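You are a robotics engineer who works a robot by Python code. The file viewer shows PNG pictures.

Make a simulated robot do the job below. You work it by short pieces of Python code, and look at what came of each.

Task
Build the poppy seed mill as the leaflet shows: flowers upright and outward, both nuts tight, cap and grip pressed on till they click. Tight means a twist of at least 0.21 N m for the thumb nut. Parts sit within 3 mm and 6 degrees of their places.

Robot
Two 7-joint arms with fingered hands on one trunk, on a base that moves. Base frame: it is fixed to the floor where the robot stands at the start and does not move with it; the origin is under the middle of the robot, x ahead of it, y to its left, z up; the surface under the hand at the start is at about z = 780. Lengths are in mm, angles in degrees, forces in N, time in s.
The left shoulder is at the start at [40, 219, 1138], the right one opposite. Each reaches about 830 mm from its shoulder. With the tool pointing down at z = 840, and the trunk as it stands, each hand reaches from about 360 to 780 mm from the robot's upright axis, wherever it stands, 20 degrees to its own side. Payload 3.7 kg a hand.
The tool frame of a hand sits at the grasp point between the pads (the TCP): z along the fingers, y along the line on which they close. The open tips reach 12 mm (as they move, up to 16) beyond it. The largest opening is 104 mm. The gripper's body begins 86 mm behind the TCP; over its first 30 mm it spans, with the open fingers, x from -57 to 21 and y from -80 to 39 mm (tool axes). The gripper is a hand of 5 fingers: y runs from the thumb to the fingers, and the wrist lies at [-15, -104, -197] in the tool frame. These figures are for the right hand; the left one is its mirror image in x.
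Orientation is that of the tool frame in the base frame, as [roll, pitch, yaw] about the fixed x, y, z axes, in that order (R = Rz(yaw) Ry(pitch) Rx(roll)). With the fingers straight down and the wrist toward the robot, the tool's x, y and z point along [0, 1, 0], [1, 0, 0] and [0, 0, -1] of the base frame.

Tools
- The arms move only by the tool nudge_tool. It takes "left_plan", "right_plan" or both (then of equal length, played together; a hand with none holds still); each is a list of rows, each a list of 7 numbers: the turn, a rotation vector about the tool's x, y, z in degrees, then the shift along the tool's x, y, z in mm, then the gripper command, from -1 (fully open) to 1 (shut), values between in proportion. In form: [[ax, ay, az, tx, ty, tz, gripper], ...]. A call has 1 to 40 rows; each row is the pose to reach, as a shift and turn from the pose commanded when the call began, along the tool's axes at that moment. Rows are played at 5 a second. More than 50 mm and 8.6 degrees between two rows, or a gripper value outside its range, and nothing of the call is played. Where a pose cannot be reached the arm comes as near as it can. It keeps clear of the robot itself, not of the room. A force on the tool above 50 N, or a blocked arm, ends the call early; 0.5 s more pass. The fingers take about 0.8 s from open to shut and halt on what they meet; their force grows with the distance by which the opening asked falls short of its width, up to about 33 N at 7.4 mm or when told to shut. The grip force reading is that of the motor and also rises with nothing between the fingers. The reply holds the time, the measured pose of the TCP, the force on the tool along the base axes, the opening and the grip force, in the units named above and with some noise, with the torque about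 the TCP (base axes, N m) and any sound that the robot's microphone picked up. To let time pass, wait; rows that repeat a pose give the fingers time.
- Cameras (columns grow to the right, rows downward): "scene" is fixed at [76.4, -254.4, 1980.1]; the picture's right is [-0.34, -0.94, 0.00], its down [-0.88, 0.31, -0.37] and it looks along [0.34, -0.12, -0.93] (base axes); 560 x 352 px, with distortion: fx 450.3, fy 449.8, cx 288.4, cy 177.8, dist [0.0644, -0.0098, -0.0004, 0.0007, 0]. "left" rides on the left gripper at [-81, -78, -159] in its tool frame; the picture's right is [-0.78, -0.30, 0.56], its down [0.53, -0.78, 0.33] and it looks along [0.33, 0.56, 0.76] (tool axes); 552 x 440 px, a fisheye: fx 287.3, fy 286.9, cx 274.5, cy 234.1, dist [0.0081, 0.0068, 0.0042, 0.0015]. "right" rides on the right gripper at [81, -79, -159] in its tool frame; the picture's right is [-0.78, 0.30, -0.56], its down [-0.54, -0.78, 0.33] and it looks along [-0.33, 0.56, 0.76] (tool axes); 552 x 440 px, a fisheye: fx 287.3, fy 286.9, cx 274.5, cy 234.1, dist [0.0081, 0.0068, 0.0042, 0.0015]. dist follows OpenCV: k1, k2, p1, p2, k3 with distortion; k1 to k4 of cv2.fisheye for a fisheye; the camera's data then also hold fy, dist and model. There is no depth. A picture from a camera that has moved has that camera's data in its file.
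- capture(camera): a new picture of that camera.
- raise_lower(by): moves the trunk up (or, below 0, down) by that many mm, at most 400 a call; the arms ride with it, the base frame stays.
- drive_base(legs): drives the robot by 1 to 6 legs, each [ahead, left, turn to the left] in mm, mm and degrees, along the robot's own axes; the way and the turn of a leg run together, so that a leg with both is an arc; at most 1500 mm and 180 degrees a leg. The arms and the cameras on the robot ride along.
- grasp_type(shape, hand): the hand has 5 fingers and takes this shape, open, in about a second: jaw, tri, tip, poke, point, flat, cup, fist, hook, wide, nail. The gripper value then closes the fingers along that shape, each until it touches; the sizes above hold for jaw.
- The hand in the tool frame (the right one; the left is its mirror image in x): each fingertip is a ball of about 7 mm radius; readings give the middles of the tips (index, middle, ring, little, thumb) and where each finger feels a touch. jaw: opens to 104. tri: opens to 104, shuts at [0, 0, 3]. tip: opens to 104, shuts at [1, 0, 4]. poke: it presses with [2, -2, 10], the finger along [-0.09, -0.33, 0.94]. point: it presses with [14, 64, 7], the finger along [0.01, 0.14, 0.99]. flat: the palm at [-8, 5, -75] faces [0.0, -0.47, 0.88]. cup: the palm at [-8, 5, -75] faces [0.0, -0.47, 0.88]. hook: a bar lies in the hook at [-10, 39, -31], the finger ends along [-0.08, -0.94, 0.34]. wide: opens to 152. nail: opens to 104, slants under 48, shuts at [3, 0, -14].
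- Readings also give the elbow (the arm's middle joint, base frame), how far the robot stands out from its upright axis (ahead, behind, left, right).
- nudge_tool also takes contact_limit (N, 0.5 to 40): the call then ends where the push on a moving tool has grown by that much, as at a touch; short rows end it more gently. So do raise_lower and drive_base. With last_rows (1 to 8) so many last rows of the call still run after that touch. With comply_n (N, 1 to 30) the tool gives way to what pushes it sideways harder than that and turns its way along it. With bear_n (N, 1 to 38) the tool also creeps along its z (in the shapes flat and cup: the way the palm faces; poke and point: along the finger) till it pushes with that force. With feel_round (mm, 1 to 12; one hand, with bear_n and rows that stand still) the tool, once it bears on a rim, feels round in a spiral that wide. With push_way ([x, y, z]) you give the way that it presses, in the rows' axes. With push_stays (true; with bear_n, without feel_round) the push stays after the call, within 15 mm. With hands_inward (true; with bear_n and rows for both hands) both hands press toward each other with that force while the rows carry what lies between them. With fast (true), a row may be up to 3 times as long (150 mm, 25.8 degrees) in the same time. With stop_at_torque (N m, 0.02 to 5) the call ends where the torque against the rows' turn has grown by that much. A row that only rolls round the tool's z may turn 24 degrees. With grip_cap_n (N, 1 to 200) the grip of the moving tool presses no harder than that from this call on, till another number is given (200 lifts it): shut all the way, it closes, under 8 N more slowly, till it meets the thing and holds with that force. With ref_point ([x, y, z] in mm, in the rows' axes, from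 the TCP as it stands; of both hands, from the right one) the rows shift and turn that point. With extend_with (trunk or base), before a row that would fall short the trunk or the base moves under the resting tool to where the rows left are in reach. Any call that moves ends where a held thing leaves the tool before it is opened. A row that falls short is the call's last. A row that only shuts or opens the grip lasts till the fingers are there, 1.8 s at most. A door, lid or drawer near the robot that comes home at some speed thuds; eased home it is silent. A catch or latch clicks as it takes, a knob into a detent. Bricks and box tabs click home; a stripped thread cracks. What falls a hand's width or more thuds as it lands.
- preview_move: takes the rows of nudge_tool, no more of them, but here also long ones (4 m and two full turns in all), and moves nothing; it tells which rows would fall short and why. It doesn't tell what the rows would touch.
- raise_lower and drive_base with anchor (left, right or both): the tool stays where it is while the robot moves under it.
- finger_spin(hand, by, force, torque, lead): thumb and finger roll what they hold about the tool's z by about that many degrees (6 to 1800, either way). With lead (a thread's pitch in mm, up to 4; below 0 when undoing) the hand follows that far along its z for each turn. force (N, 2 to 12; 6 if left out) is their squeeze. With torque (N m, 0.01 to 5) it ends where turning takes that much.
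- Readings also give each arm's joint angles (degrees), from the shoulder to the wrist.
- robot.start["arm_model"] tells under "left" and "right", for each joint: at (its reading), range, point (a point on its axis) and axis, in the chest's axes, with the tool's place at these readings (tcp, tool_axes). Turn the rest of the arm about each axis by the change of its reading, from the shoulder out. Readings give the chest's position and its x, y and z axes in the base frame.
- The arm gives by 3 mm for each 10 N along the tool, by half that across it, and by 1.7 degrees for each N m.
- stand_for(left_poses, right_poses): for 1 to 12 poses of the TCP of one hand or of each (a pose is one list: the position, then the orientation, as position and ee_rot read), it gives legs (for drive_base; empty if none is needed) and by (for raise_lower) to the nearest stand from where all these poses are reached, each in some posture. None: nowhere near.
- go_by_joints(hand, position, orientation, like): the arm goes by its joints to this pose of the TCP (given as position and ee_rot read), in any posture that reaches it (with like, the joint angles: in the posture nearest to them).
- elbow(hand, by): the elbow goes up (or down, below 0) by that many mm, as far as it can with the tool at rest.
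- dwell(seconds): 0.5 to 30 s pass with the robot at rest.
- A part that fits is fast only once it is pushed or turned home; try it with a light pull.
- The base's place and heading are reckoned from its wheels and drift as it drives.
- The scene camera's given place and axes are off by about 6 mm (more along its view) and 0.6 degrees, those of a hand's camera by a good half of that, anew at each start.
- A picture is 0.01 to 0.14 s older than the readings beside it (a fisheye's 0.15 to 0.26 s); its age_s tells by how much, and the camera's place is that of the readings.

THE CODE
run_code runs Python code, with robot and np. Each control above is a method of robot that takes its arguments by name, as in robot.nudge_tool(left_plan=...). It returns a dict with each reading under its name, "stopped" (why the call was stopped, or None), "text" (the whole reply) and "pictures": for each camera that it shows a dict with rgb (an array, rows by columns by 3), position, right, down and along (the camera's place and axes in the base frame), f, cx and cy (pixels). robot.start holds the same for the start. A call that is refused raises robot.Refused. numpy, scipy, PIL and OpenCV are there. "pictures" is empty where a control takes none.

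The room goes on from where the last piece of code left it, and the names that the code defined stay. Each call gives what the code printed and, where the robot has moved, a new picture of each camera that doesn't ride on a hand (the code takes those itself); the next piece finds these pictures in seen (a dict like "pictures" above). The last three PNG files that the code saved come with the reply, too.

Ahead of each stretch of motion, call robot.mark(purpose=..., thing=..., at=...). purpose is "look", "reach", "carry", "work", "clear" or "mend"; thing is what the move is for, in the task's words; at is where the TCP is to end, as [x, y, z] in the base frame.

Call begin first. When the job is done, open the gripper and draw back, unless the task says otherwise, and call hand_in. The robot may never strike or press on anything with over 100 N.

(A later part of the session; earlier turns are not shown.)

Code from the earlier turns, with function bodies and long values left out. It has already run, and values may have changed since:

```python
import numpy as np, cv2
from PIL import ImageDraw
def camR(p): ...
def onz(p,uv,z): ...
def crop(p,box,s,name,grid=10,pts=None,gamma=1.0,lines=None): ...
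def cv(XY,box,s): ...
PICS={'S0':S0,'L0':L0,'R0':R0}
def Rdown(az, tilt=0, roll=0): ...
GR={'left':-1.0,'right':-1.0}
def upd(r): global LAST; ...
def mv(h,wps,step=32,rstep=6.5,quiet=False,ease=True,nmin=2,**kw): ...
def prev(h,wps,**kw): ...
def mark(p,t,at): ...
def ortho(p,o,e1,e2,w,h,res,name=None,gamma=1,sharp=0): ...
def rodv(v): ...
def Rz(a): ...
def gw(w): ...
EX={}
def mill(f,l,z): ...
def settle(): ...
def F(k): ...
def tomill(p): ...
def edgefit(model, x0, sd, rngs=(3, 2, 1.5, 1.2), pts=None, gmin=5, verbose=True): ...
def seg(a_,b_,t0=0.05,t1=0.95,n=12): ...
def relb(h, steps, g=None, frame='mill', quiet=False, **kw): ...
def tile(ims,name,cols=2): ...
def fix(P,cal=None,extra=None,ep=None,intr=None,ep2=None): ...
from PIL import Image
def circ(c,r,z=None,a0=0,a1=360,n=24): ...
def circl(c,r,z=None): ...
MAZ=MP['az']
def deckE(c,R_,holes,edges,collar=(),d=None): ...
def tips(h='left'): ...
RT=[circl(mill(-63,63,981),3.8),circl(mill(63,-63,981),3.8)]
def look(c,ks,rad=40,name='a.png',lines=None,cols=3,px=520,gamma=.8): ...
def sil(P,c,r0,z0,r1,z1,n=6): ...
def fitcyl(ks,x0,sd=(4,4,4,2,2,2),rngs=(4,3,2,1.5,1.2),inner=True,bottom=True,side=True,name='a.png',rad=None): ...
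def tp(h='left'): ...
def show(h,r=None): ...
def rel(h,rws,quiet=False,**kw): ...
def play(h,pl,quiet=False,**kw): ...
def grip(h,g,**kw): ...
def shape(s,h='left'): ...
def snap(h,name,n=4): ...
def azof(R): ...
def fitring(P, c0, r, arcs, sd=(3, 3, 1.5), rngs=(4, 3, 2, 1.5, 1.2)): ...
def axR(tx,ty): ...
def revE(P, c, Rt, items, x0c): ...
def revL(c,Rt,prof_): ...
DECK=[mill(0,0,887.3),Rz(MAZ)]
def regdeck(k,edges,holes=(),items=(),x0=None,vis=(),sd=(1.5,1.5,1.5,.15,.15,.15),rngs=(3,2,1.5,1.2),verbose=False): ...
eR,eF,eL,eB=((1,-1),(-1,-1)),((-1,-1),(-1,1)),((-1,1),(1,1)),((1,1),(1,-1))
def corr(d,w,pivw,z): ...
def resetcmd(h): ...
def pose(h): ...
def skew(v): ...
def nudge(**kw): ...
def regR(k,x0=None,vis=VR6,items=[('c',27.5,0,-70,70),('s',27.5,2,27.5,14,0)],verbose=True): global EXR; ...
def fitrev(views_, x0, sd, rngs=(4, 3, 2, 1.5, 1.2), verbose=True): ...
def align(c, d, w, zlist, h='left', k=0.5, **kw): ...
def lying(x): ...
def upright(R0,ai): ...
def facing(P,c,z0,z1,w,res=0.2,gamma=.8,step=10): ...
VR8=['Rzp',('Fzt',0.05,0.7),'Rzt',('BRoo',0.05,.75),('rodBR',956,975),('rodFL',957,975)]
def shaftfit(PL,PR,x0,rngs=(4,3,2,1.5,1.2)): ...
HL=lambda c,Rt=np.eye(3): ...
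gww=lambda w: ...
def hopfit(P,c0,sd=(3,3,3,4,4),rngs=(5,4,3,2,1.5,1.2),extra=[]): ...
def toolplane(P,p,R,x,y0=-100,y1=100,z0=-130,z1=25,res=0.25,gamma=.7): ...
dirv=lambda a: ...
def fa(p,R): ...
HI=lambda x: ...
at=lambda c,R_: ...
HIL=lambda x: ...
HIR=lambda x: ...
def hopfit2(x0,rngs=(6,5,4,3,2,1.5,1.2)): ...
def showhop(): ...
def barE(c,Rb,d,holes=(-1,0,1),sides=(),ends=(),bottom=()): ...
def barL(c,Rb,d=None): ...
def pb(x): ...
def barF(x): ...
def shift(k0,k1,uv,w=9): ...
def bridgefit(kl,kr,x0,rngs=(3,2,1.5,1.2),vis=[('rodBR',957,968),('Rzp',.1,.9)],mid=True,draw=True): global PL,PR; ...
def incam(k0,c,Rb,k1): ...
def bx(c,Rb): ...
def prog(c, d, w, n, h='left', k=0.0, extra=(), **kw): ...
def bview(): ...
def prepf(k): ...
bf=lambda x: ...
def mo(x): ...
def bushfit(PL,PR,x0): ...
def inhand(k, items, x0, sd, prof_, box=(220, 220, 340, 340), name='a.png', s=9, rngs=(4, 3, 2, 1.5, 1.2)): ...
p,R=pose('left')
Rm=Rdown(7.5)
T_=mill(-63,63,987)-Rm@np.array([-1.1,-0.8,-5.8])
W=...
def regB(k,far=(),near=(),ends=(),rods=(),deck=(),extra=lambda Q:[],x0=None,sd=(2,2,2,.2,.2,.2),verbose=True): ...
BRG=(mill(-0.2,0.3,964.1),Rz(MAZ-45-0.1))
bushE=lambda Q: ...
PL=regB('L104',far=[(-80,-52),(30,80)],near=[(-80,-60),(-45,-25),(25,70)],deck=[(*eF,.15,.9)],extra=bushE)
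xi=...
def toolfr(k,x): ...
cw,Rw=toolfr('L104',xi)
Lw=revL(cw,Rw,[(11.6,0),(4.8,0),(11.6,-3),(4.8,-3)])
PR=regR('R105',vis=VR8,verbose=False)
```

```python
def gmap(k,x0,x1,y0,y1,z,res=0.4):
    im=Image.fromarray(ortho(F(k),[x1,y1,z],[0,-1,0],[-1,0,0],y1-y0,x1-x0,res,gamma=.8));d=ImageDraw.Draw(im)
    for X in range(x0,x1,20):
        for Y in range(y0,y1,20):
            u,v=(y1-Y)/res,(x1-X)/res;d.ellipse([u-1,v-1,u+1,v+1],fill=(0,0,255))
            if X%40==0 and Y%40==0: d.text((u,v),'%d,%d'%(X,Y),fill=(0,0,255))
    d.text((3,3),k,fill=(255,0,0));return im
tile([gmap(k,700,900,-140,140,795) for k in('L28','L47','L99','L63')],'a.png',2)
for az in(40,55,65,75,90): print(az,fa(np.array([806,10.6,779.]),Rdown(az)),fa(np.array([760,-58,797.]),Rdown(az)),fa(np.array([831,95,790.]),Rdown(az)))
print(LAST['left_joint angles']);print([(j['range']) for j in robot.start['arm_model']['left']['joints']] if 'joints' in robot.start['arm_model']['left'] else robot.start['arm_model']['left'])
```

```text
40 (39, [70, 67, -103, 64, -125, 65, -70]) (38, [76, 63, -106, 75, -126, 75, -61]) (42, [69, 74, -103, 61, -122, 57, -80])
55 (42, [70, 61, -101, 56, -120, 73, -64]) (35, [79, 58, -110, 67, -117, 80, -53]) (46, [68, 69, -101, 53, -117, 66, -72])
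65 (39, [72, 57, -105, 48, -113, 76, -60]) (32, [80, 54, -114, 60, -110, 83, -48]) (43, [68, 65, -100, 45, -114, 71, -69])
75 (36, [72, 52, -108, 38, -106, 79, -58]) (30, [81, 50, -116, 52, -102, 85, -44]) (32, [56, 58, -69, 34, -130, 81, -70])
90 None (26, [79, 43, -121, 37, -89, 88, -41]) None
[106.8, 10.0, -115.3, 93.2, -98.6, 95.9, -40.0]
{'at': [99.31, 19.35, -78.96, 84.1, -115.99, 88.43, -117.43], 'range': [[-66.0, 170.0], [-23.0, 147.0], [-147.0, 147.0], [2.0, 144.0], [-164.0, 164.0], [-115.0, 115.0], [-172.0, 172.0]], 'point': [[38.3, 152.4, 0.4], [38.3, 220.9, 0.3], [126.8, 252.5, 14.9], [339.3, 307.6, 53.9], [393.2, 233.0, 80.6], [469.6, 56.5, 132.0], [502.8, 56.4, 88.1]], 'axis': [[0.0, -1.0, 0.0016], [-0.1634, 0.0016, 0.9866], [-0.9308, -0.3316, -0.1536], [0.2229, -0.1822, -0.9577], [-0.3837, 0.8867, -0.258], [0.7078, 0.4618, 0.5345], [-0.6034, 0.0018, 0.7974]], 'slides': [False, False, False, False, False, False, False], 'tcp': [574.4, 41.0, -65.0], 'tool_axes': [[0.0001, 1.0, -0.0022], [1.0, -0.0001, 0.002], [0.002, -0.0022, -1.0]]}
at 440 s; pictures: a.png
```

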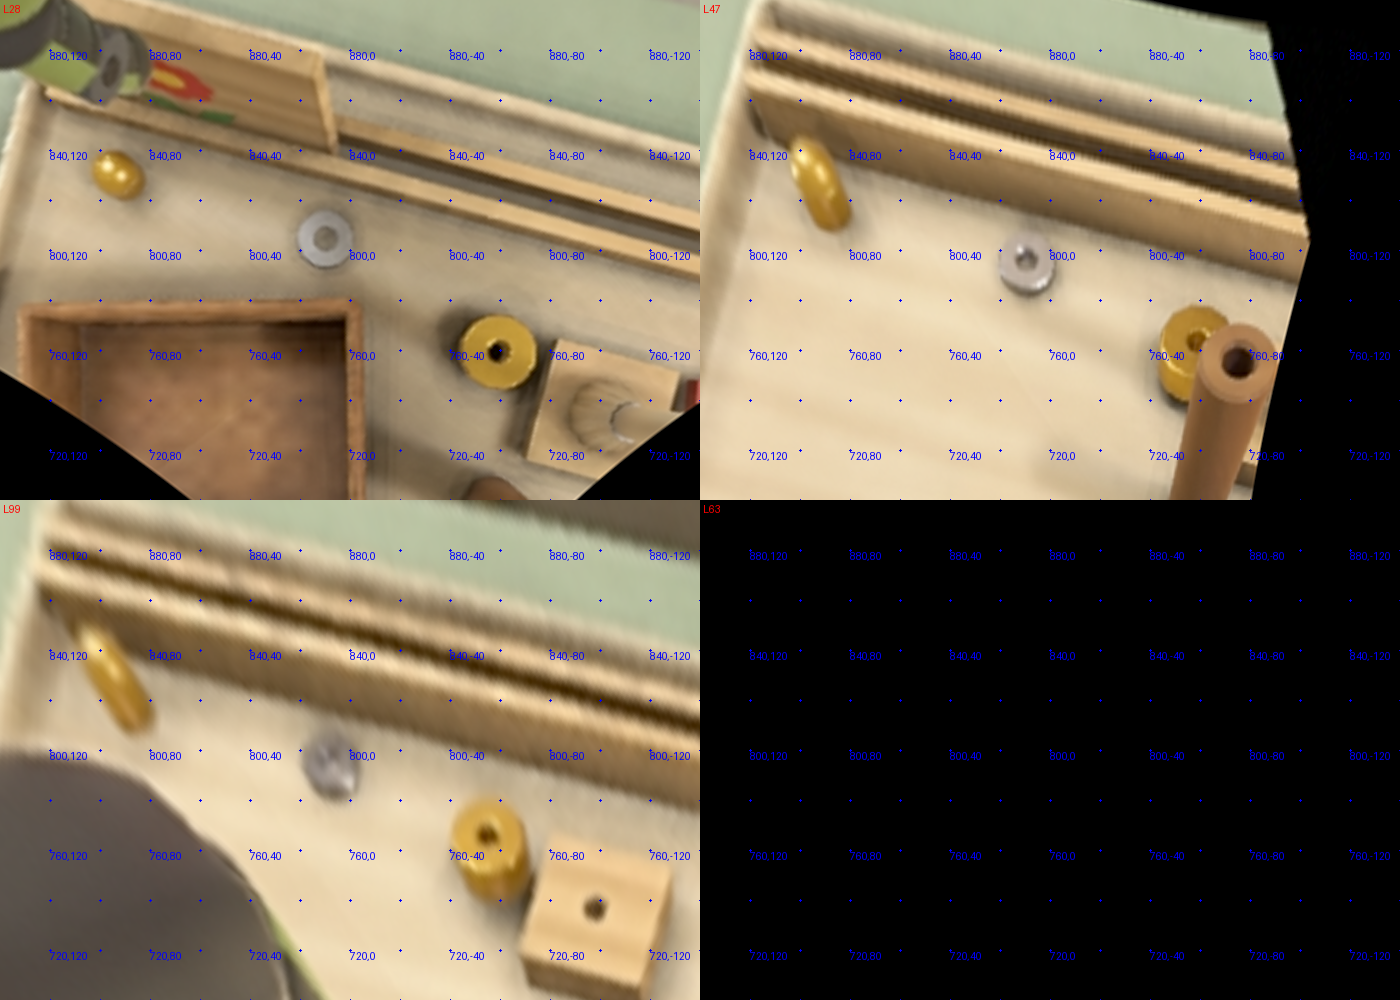

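```python
w2=np.array([805.9,10.4,789.])
p,R=pose('left');mark('clear','washer',p+[0,0,36])
r=relb('left',[[0,0,0.5,0,0,0,gw(28)],[0,0,1.5,0,0,0,gw(33)],[0,0,3,0,0,0,gw(33)]]);tips()
p,R=pose('left');Rw2=Rdown(72);T_=np.r_[w2[:2],806]-Rw2@np.array([-2,0,0])
W=[(p+[0,0,16],None,None),(p+[2,5,36],Rdown(8),None),([470,-310,1000],Rdown(20),None),([740,-50,895],Rdown(62),None),(T_+[-2,-2,35],Rw2,None),(T_,Rw2,None)]
r=prev('left',W)
if 'every row' in r['text']:
    mark('reach','washer',[w2[0],w2[1],779])
    r=mv('left',W);settle();show('left');tips();snap('left','L106');snap('right','R106')
    xw=fitcyl(['L106'],[*w2,11.6,4.8,786],sd=(3,3,.3,.3,.3,.3),side=False,name=None)
    crop(F('L106'),(200,190,380,370),6,'a.png',grid=0,lines=[circl(xw[:3],11.6),circl(xw[:3],4.8)])
    PR=regR('R106',vis=VR8,verbose=False);crop(PR,(0,70,70,140),12,'b.png',grid=0,gamma=0.7)
```

```text
t 442.1 stop  | left [ 398.7 -386.   963. ] mill [-63.6  64.5] F [0.2, -0.3, 0.1] T [0.0, -0.01, -0.02] w 32.5 gf 0.0
[[-2.3, 23.9, -13.6], [9.0, -2.3, -46.3], [25.3, -6.1, -57.7], [35.8, -8.5, -62.4], [-0.6, -25.0, -14.0]] None
25 every row is in reach
left fingertips at the last pose, as now bent (base frame): [[812.0, 34.0, 818.0], [794.0, 11.0, 852.0], [777.0, 14.0, 862.0], [766.0, 14.0, 867.0], [796.0, -13.0, 820.0]]
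t 448.2 stop  | left [804.7  11.1 803.7] mill [ 14.8 627. ] F [0.8, 0.3, 0.8] T [0.01, -0.02, 0.02] w 32.6 gf 0.2
t 448.7 stop  | left [804.   11.2 804.3] mill [ 14.1 626.5] F [0.26, -0.03, 0.41] T [0.0, 0.02, 0.0] w 32.6 gf 0.1
[[-2.3, 23.9, -13.6], [9.0, -2.3, -46.3], [24.8, -6.5, -54.4], [35.8, -8.5, -62.4], [-0.6, -25.0, -14.0]] None
cyl [805.2   10.7  789.14  11.57   4.89 785.86]
at 449 s; pictures: scene, a.png, b.png
```

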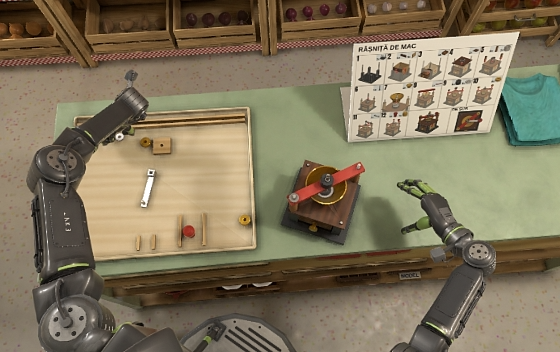

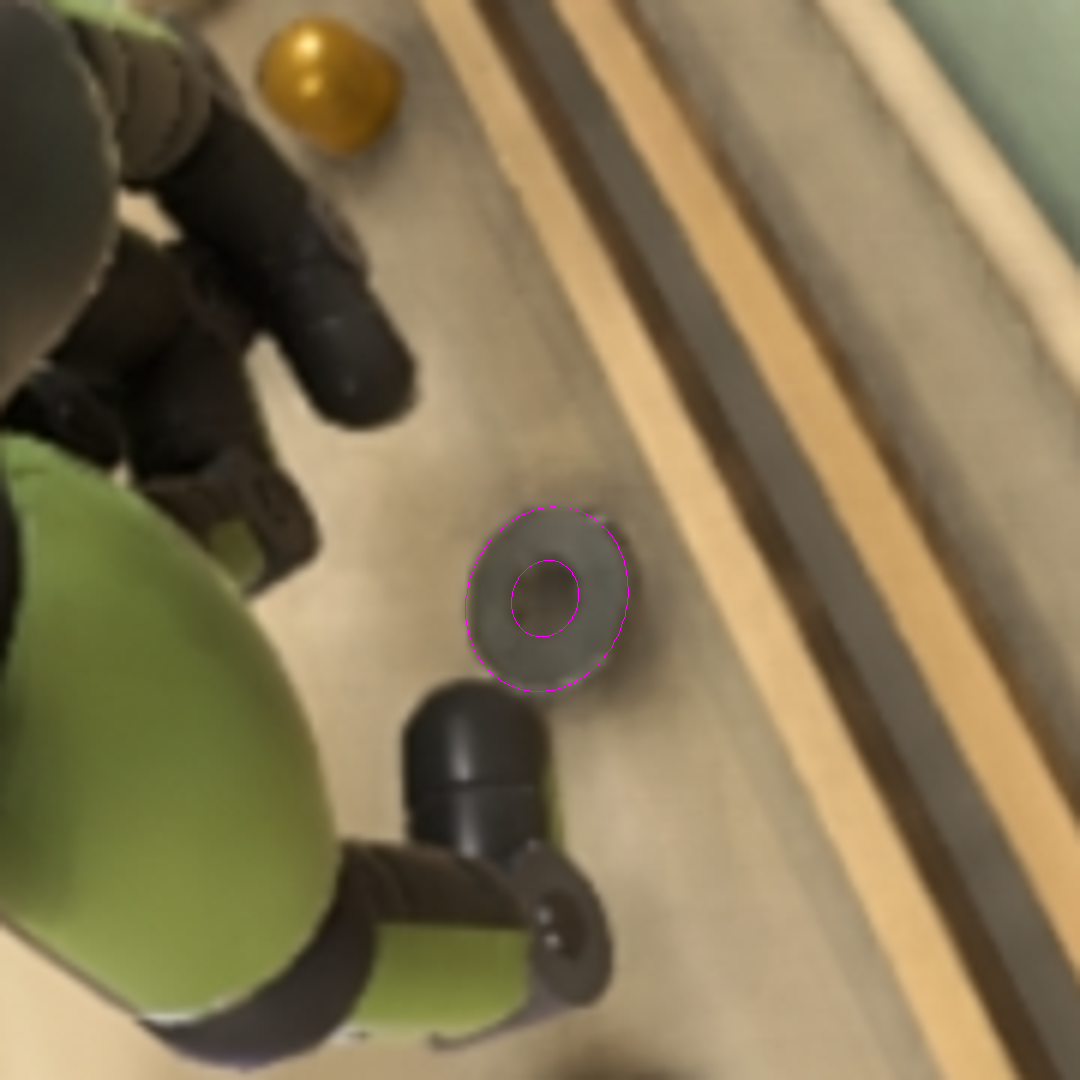

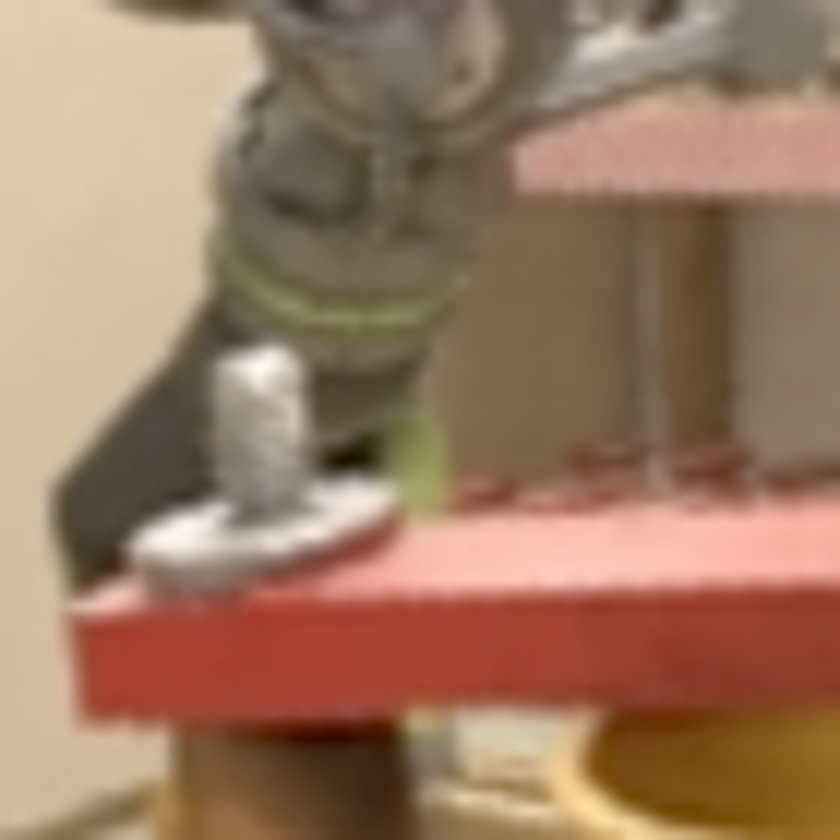

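```python
g=GR['left']
r=relb('left',[[0,0,z] for z in(-6,-12,-17,-21,-23.5)],frame='base',contact_limit=3)
r=rel('left',[[0,0,0,0,0,0,g]]*7,bear_n=3);tips()
if LAST['left_wrist_force'][2]>1.2 or LAST['left_mean force'][2]>1.2:
    r=rel('left',[[0,0,0,0,0,0,1]]*8,bear_n=3,grip_cap_n=5);tips()
snap('left','L107');crop(F('L107'),(220,220,340,340),9,'a.png',grid=0)
```

```text
t 450.3 stop  | left [804.9  10.6 781.2] mill [ 15.2 626.7] F [0.6, -0.2, 0.5] T [0.01, -0.03, -0.02] w 32.6 gf 0.0
t 451.8 stop  | left [805.1  11.1 778.3] mill [ 15.1 627.2] F [-0.1, 0.6, 2.02] T [0.02, -0.04, 0.0] w 33.5 gf 0.0
    left_touch : [[-4.8, 20.0, -7.5], None, None, None, [-0.9, -25.4, -6.3]]
[[-1.7, 24.2, -14.3], [9.0, -2.3, -46.3], [24.8, -6.5, -54.4], [35.8, -8.5, -62.4], [-0.6, -25.0, -14.0]] [[-4.8, 20.0, -7.5], None, None, None, [-0.9, -25.4, -6.3]]
t 453.7 stop  | left [802.8  10.3 779.1] mill [ 13.8 625.1] F [-0.16, 0.4, 3.14] T [0.01, -0.03, 0.05] w 18.3 gf 4.8
    left_touch : [[-3.7, 10.7, -9.5], None, None, None, [-1.8, -13.1, -9.3]]
[[-2.9, 16.0, -14.1], [8.8, -3.3, -55.3], [25.0, -7.2, -61.8], [36.3, -6.9, -67.9], [-3.0, -18.8, -14.6]] [[-3.7, 10.7, -9.5], None, None, None, [-1.8, -13.1, -9.3]]
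at 454 s; pictures: scene, a.png
```

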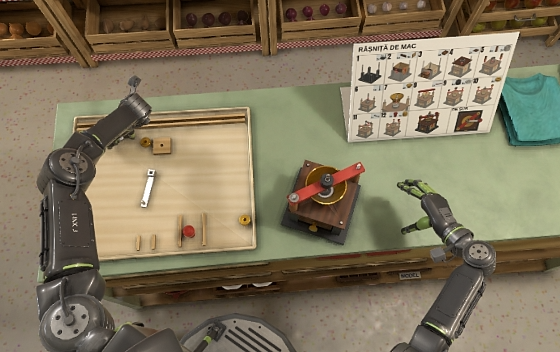

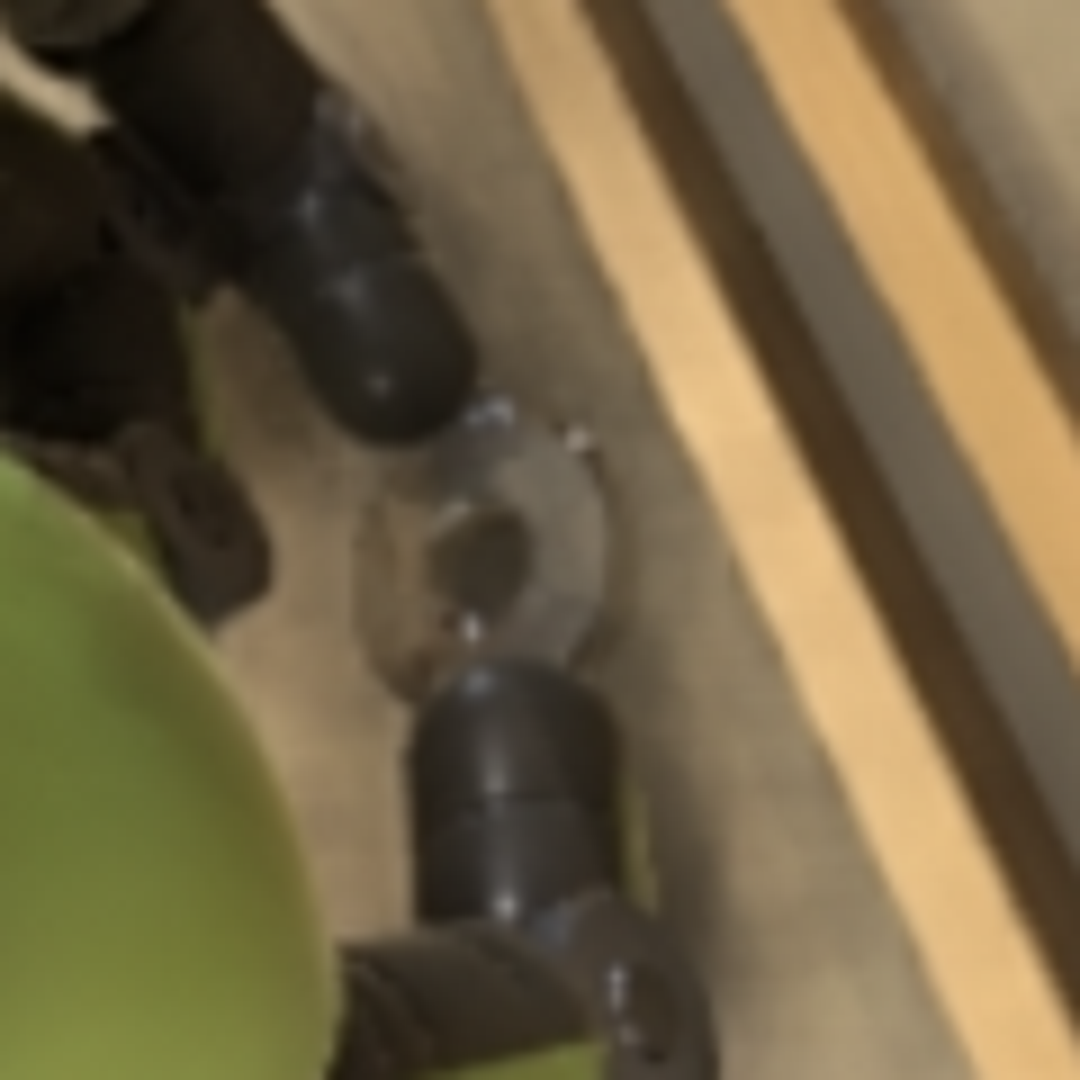

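```python
mark('carry','washer',mill(63,-63,960))
r=rel('left',[[0,0,0,0,0,-z,1] for z in(8,16,24,32,40)]);settle();resetcmd('left');show('left');tips()
snap('left','L108')
xi=inhand('L108',lambda x:[('c',11.6,0,70,290,20),('c',4.8,0,-80,80,10),('c',4.8,-3,120,240,8)],[-1.5,-1,-9.5,0,0],[2,2,.7,6,12],lambda x:[(11.6,0),(4.8,0),(11.6,-3),(4.8,-3)])
for az in(-30,-10,7.5,25): print(az,fa(mill(63,-63,960),Rdown(az)),fa(mill(63,-63,1030),Rdown(az)))
```

```text
t 455.1 stop  | left [803.2  11.7 818.5] mill [ 13.2 626.5] F [0.3, -0.5, -0.2] T [0.0, 0.03, -0.01] w 17.5 gf 4.6
    left_touch : [[-5.0, 11.1, -7.9], None, None, None, [-1.1, -13.2, -8.1]]
t 455.6 stop  | left [804.1  10.8 817. ] mill [ 14.4 626.3] F [-0.04, -0.11, -0.19] T [-0.01, 0.0, -0.04] w 17.5 gf 5.0
    left_touch : [[-5.1, 10.9, -8.3], None, None, None, [-0.7, -12.9, -8.3]]
[[-3.0, 14.9, -12.6], [8.7, -1.9, -57.1], [24.3, -5.6, -64.1], [35.9, -6.6, -68.7], [-1.9, -17.9, -13.6]] [[-5.1, 10.9, -8.3], None, None, None, [-0.7, -12.9, -8.3]]
x [-3.31 -0.95 -9.5   1.11 -1.89] sd [0.36 0.38 0.65 1.71 1.72]
  edge res ['0.1/0.3/19', '-0.0/0.2/10', '-0.0/0.1/8']
-30 (19, [88, -4, -92, 49, -127, 79, -101]) (19, [95, -4, -90, 48, -122, 84, -105])
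-10 (7, [88, -16, -91, 28, -128, 86, -92]) (7, [95, -16, -89, 27, -125, 91, -96])
7.5 None None
25 None None
at 456 s; pictures: scene, a.png
```

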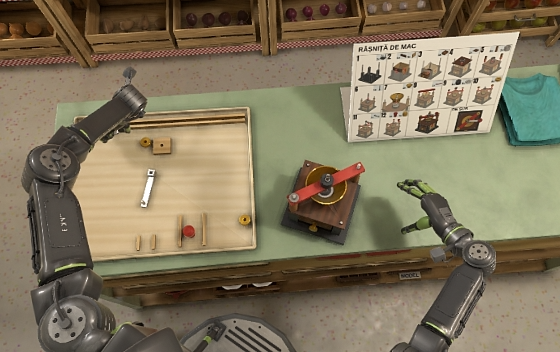

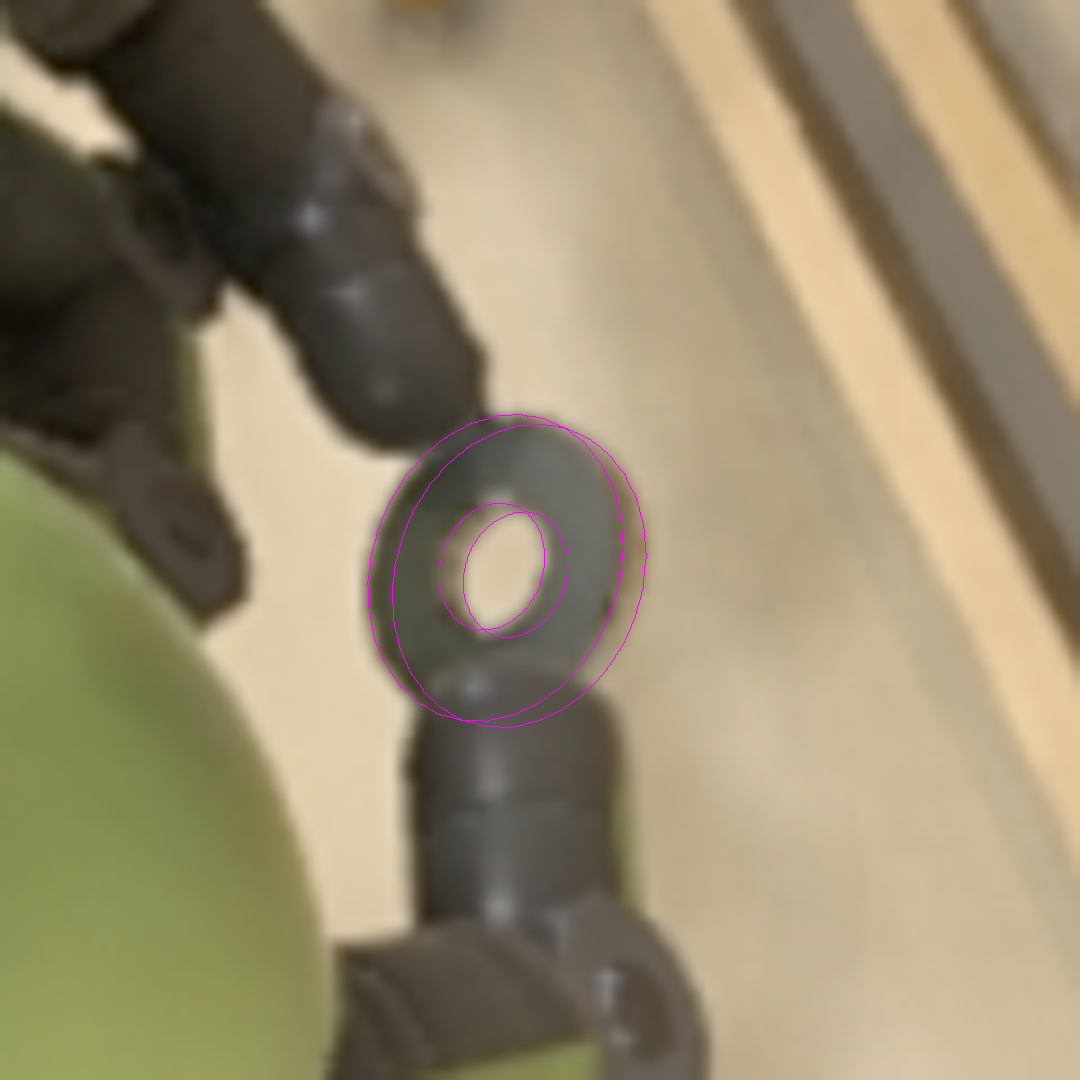

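```python
p,R=pose('left');Rm=Rdown(-32);T_=mill(63,-63,988)-Rm@np.array([-3.3,-0.95,-6.5])
W=[(p+[-8,-8,35],None,None),([690,-190,975],Rdown(40),None),([520,-440,1040],Rdown(-14),None),(T_+[8,5,50],Rdown(-30),None),(T_+[0,0,18],Rm,None),(T_,Rm,None)]
r=prev('left',W,step=28)
if 'every row' in r['text']:
    r=mv('left',W,step=28);settle();snap('left','L109');snap('right','R109');show('left');tips()
    PR=regR('R109',vis=VR8[:4]+[('rodFL',968,980)],verbose=False)
    crop(PR,(150,60,240,140),11,'b.png',grid=0,gamma=0.7,lines=RT)
    crop(F('L109'),(150,170,450,440),4,'a.png',grid=0,gamma=0.8,lines=barL(*BRG)+RT)
```

```text
35 every row is in reach
left fingertips at the last pose, as now bent (base frame): [[432.0, -572.0, 992.0], [423.0, -553.0, 1036.0], [429.0, -537.0, 1043.0], [435.0, -527.0, 1048.0], [404.0, -553.0, 993.0]]
t 463.7 stop  | left [ 421.2 -561.8  978.6] mill [ 61.7 -60.9] F [0.0, 0.8, -0.9] T [0.03, 0.02, 0.0] w 14.7 gf 4.9
    left_touch : [[-0.8, 9.1, -7.5], None, None, None, [-2.9, -12.8, -5.8]]
t 464.2 stop  | left [ 421.2 -561.8  978.6] mill [ 61.7 -60.8] F [0.21, 0.35, -0.55] T [0.03, -0.01, 0.01] w 14.7 gf 4.7
    left_touch : [[-0.4, 9.1, -7.4], None, None, None, [-3.9, -13.2, -6.1]]
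[[-3.3, 13.8, -13.3], [8.7, -1.9, -57.1], [25.1, -4.7, -63.6], [36.6, -6.5, -69.6], [-2.6, -17.9, -13.2]] [[-0.4, 9.1, -7.4], None, None, None, [-3.9, -13.2, -6.1]]
at 464 s; pictures: scene, b.png, a.png
```

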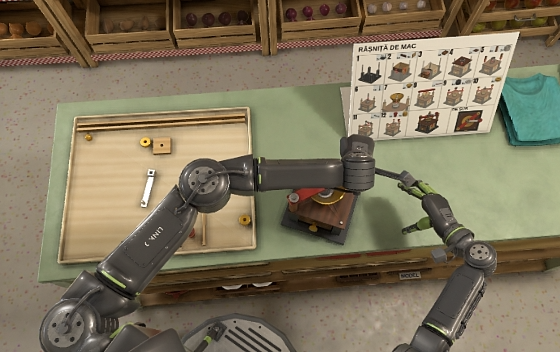

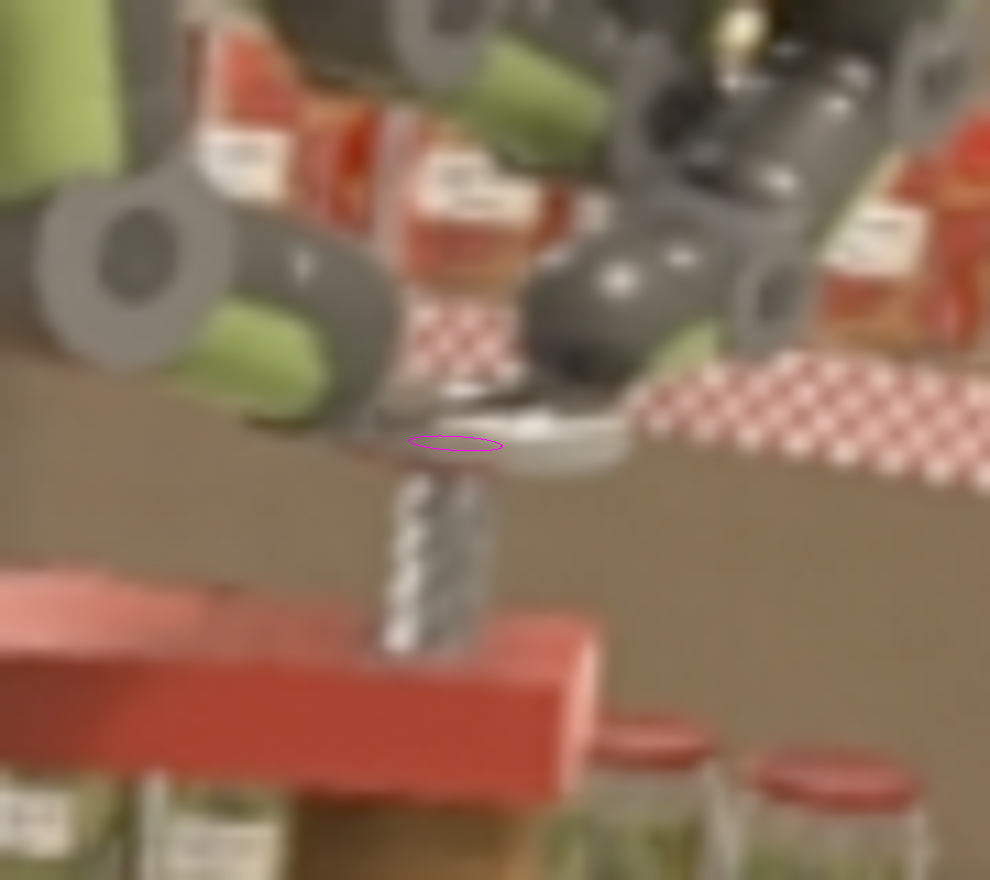

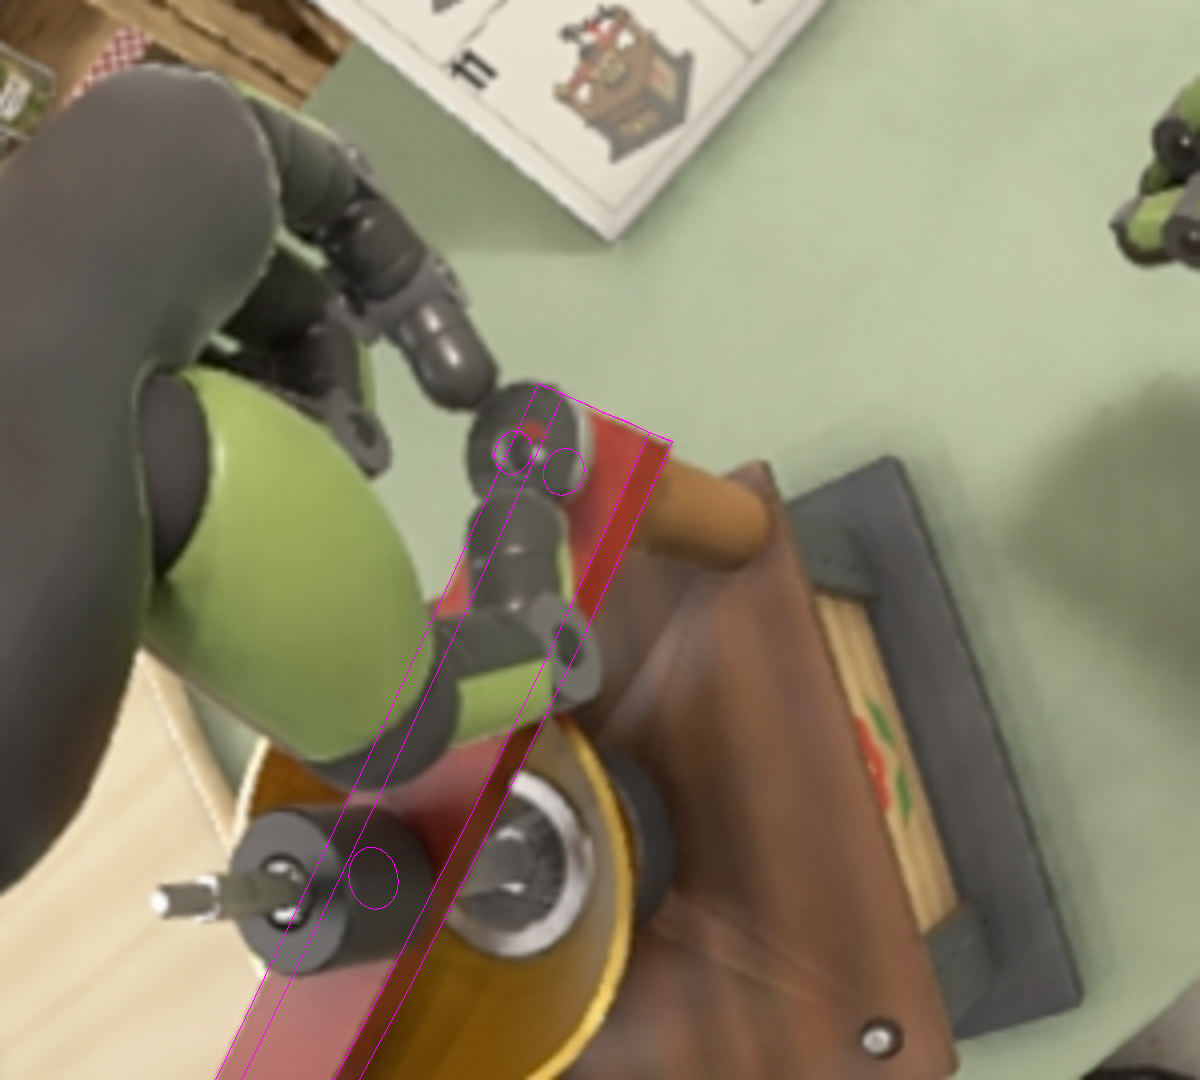

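```python
PL=regB('L109',far=[(-70,-25),(45,55)],near=[(-50,-20),(10,20),(60,72)],ends=[1],deck=[(*eR,.05,.95)],extra=lambda Q:revE(Q,mill(0,0,964.1),np.eye(3),[('c',15.9,22,100,260,14),('c',15.9,0.5,-50,50,8)],0))
Ww=lambda x:[('c',11.6,0,50,280,20),('c',4.8,0,-80,80,10),('c',4.8,-3,120,240,8),('c',11.6,-3,10,70,6)]
xs=fitrev([(PL,Ww),(PR,lambda x:[('c',11.6,-3,-30,75,12),('c',11.6,0,0,70,8)])],[64.5,-67,986,0,0],[3,3,2,12,12],rngs=(3,2,1.5,1.2))
cw,Rw=mill(*xs[:3]),axR(*xs[3:5]);Lw=revL(cw,Rw,[(11.6,0),(4.8,0),(11.6,-3),(4.8,-3)])
print('bottom',tomill(cw-3*Rw[:,2]))
im=[crop(PR,(170,80,215,125),16,None,grid=0,gamma=0.8,lines=l) for l in(None,RT+Lw)]+[crop(PL,(258,255,308,305),14,None,grid=0,gamma=0.7,lines=l) for l in(None,barL(*BRG)+RT+Lw)]
tile(im,'a.png',2)
```

```text
x [ 0.72 -0.21  2.13  0.05 -0.06  0.  ] sd [0.61 0.65 0.46 0.18 0.15 0.1 ]
  edge res ['0.2/0.1/6', '0.5/0.9/6', '0.1/0.2/7', '-0.3/0.1/10', '0.3/0.4/8', '0.1/0.3/4', '0.1/0.4/12', '-0.0/0.5/14', '-0.3/0.3/8']
x [ 63.17 -66.38 984.83 -11.38  -9.82] sd [0.28 0.25 0.33 1.26 1.64]
  edge res ['0.1/0.8/14', '0.0/0.6/7', '0.1/0.7/7', '-0.1/0.3/5', '-0.2/0.7/12', '0.1/0.5/7']
bottom [ 63.68 -66.97 981.93]
at 464 s; pictures: a.png
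```

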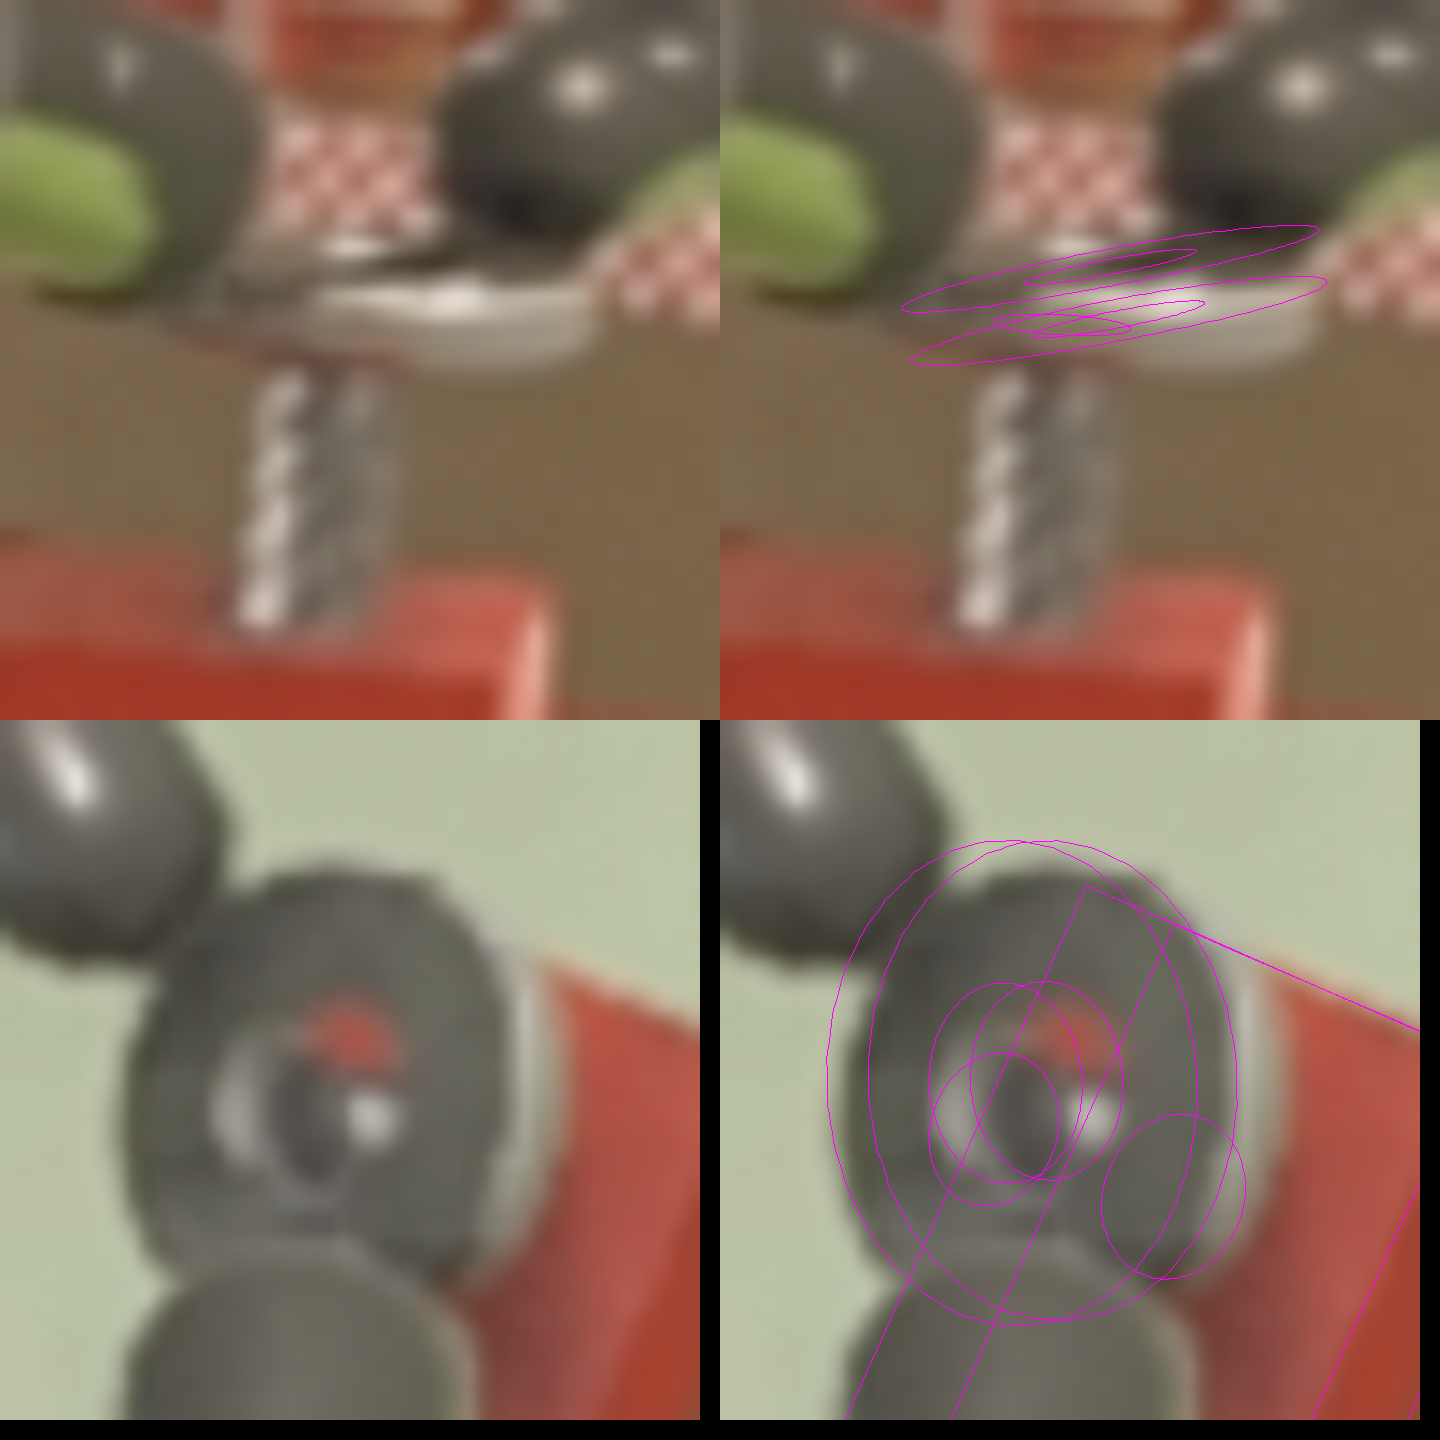

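```python
c0=onz(PL,cv((322,1100-720),(258,255),14),983.8);print(tomill(c0))
xs=fitrev([(PL,Ww),(PR,lambda x:[('c',11.6,-3,-30,75,12)])],[*tomill(c0),2,0],[2,2,2,8,8],rngs=(2,1.5,1.2))
cw,Rw=mill(*xs[:3]),axR(*xs[3:5]);Lw=revL(cw,Rw,[(11.6,0),(4.8,0),(11.6,-3),(4.8,-3)])
print('bottom',tomill(cw-3*Rw[:,2]))
im=[crop(PR,(170,80,215,125),16,None,grid=0,gamma=0.8,lines=l) for l in(None,RT+Lw)]+[crop(PL,(258,255,308,305),14,None,grid=0,gamma=0.7,lines=l) for l in(None,barL(*BRG)+RT+Lw)]
tile(im,'a.png',2)
```

```text
[ 62.01 -67.55 983.8 ]
x [ 61.97 -67.32 984.03  -2.2   -2.63] sd [0.29 0.27 0.34 1.24 1.72]
  edge res ['-0.0/0.4/17', '0.0/0.6/10', '0.1/0.6/8', '-0.1/0.8/5', '-0.1/0.5/12']
bottom [ 62.11 -67.43 981.03]
at 464 s; pictures: a.png
```

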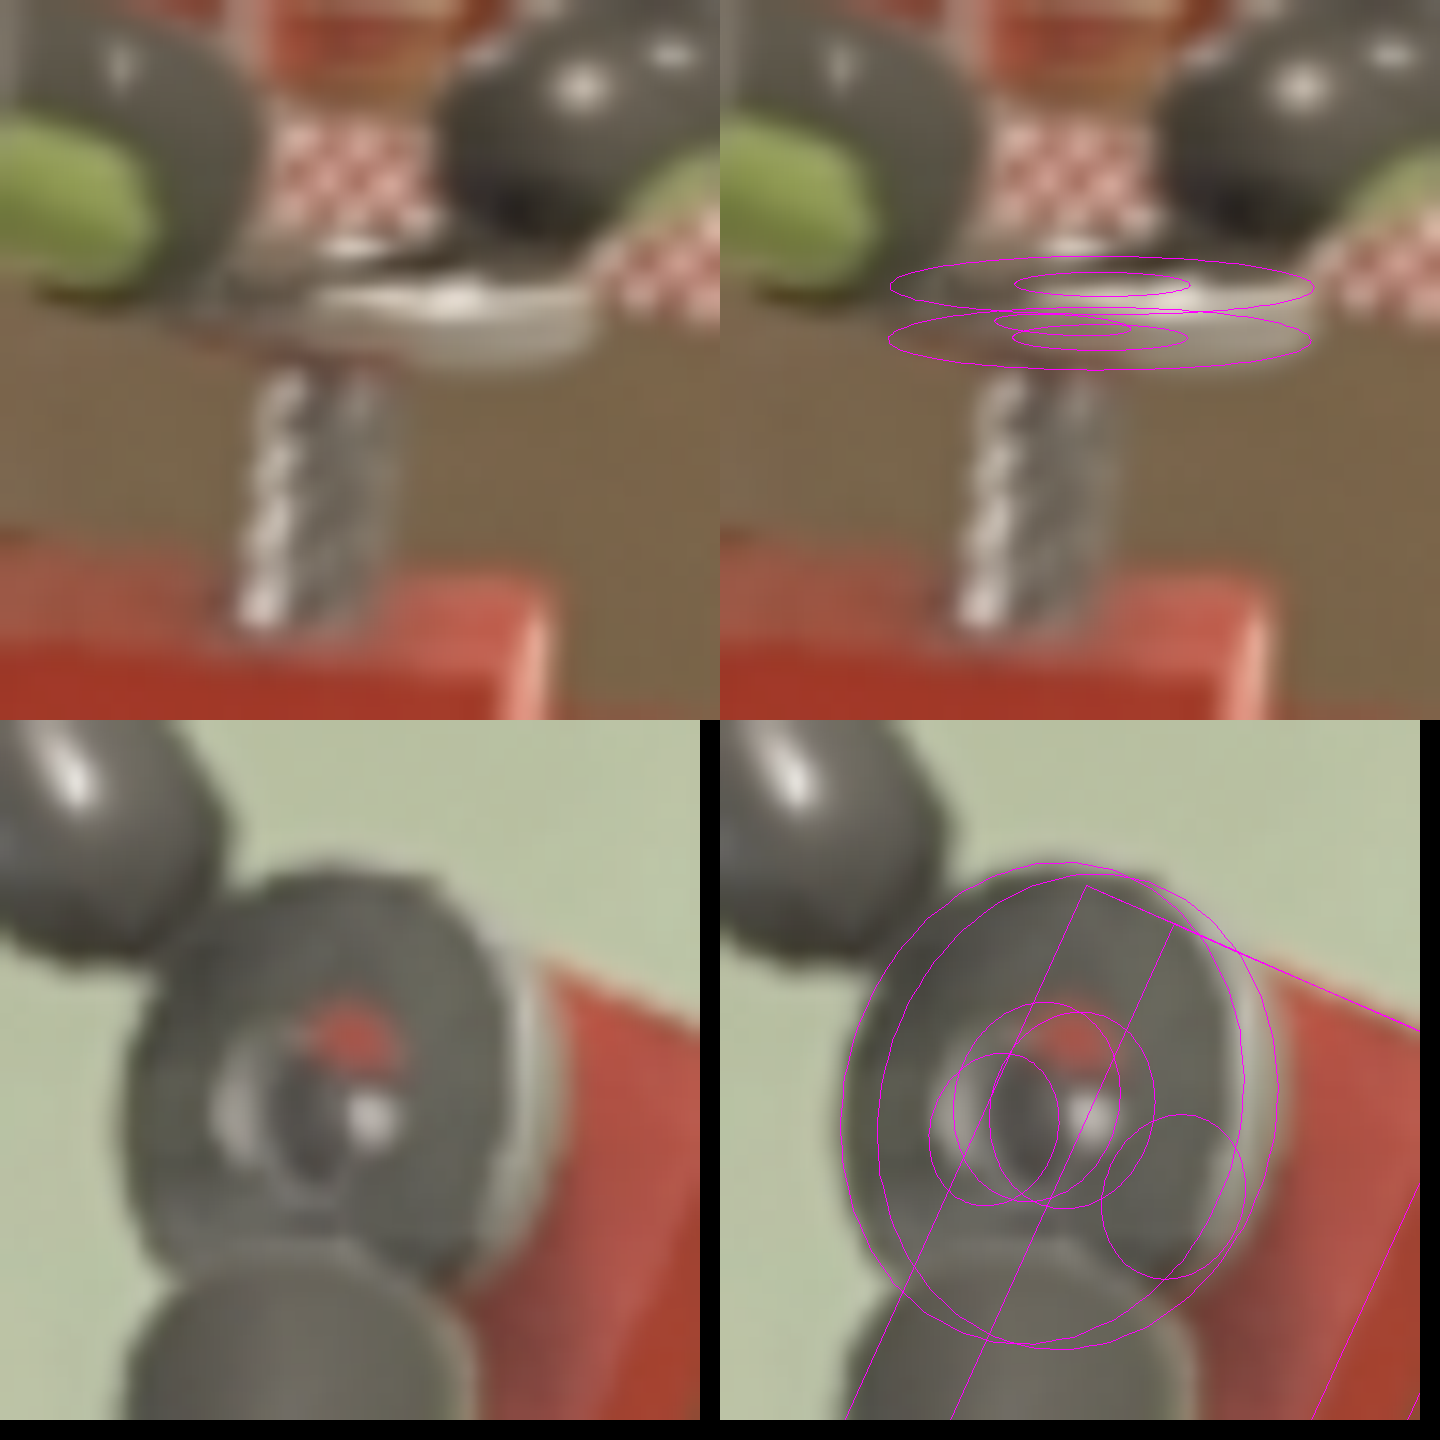

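```python
r=relb('left',[[0,0,2.5],[0.5,2.4,2.7],[0.8,3.9,2.2]])
settle();snap('left','L110');snap('right','R110');show('left');tips()
PR=regR('R110',vis=VR8[:4]+[('rodFL',968,980)],verbose=False)
def regBR(k): return regB(k,far=[(-70,-25),(45,55)],near=[(-50,-20),(10,20),(60,72)],ends=[1],deck=[(*eR,.05,.95)],extra=lambda Q:revE(Q,mill(0,0,964.1),np.eye(3),[('c',15.9,22,100,260,14),('c',15.9,0.5,-50,50,8)],0))
PL=regBR('L110');c0,R0_=incam('L109',cw,Rw,'L110')
xs=fitrev([(PL,Ww),(PR,lambda x:[('c',11.6,-3,-30,75,12)])],[*tomill(c0+EX['L110'][:3]),*xs[3:5]],[2,2,2,8,8],rngs=(2,1.5,1.2))
cw,Rw=mill(*xs[:3]),axR(*xs[3:5]);Lw=revL(cw,Rw,[(11.6,0),(4.8,0),(11.6,-3),(4.8,-3)])
print('bottom',tomill(cw-3*Rw[:,2]))
im=[crop(PR,(170,80,215,125),16,None,grid=0,gamma=0.8,lines=l) for l in(None,RT+Lw)]+[crop(PL,(258,255,308,305),14,None,grid=0,gamma=0.7,lines=l) for l in(None,barL(*BRG)+RT+Lw)]
tile(im,'a.png',2)
```

```text
t 465.3 stop  | left [ 423.3 -559.2  981.7] mill [ 61.7 -57.5] F [0.3, -0.1, -0.7] T [0.0, -0.03, -0.01] w 14.5 gf 5.4
    left_touch : [[-1.9, 9.2, -6.8], None, None, None, [-3.0, -12.7, -5.9]]
t 465.8 stop  | left [ 423.5 -558.9  981.8] mill [ 61.7 -57.2] F [0.11, 0.36, -0.32] T [0.03, 0.02, -0.01] w 14.5 gf 5.0
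    left_touch : [[-2.8, 9.1, -7.2], None, None, None, [-2.6, -12.7, -5.9]]
[[-3.3, 13.8, -13.3], [8.7, -1.9, -57.1], [25.1, -4.7, -63.6], [36.6, -6.5, -69.6], [-2.6, -17.9, -13.2]] [[-2.8, 9.1, -7.2], None, None, None, [-2.6, -12.7, -5.9]]
x [ 1.58  0.16  2.93  0.02 -0.09  0.07] sd [0.6  0.65 0.45 0.18 0.16 0.1 ]
  edge res ['0.2/0.2/7', '-0.2/0.6/7', '-0.0/0.3/7', '-0.2/0.3/10', '0.1/0.6/10', '0.0/0.3/5', '-0.1/0.2/11', '0.2/0.5/12', '-0.2/0.4/8']
x [ 61.26 -64.28 991.18   1.19  -1.44] sd [0.29 0.26 0.39 1.97 1.51]
  edge res ['0.2/0.8/9', '0.1/0.6/8', '0.1/0.2/7', '-0.1/0.2/6', '-0.1/0.5/12']
bottom [ 61.33 -64.21 988.18]
at 466 s; pictures: scene, a.png
```

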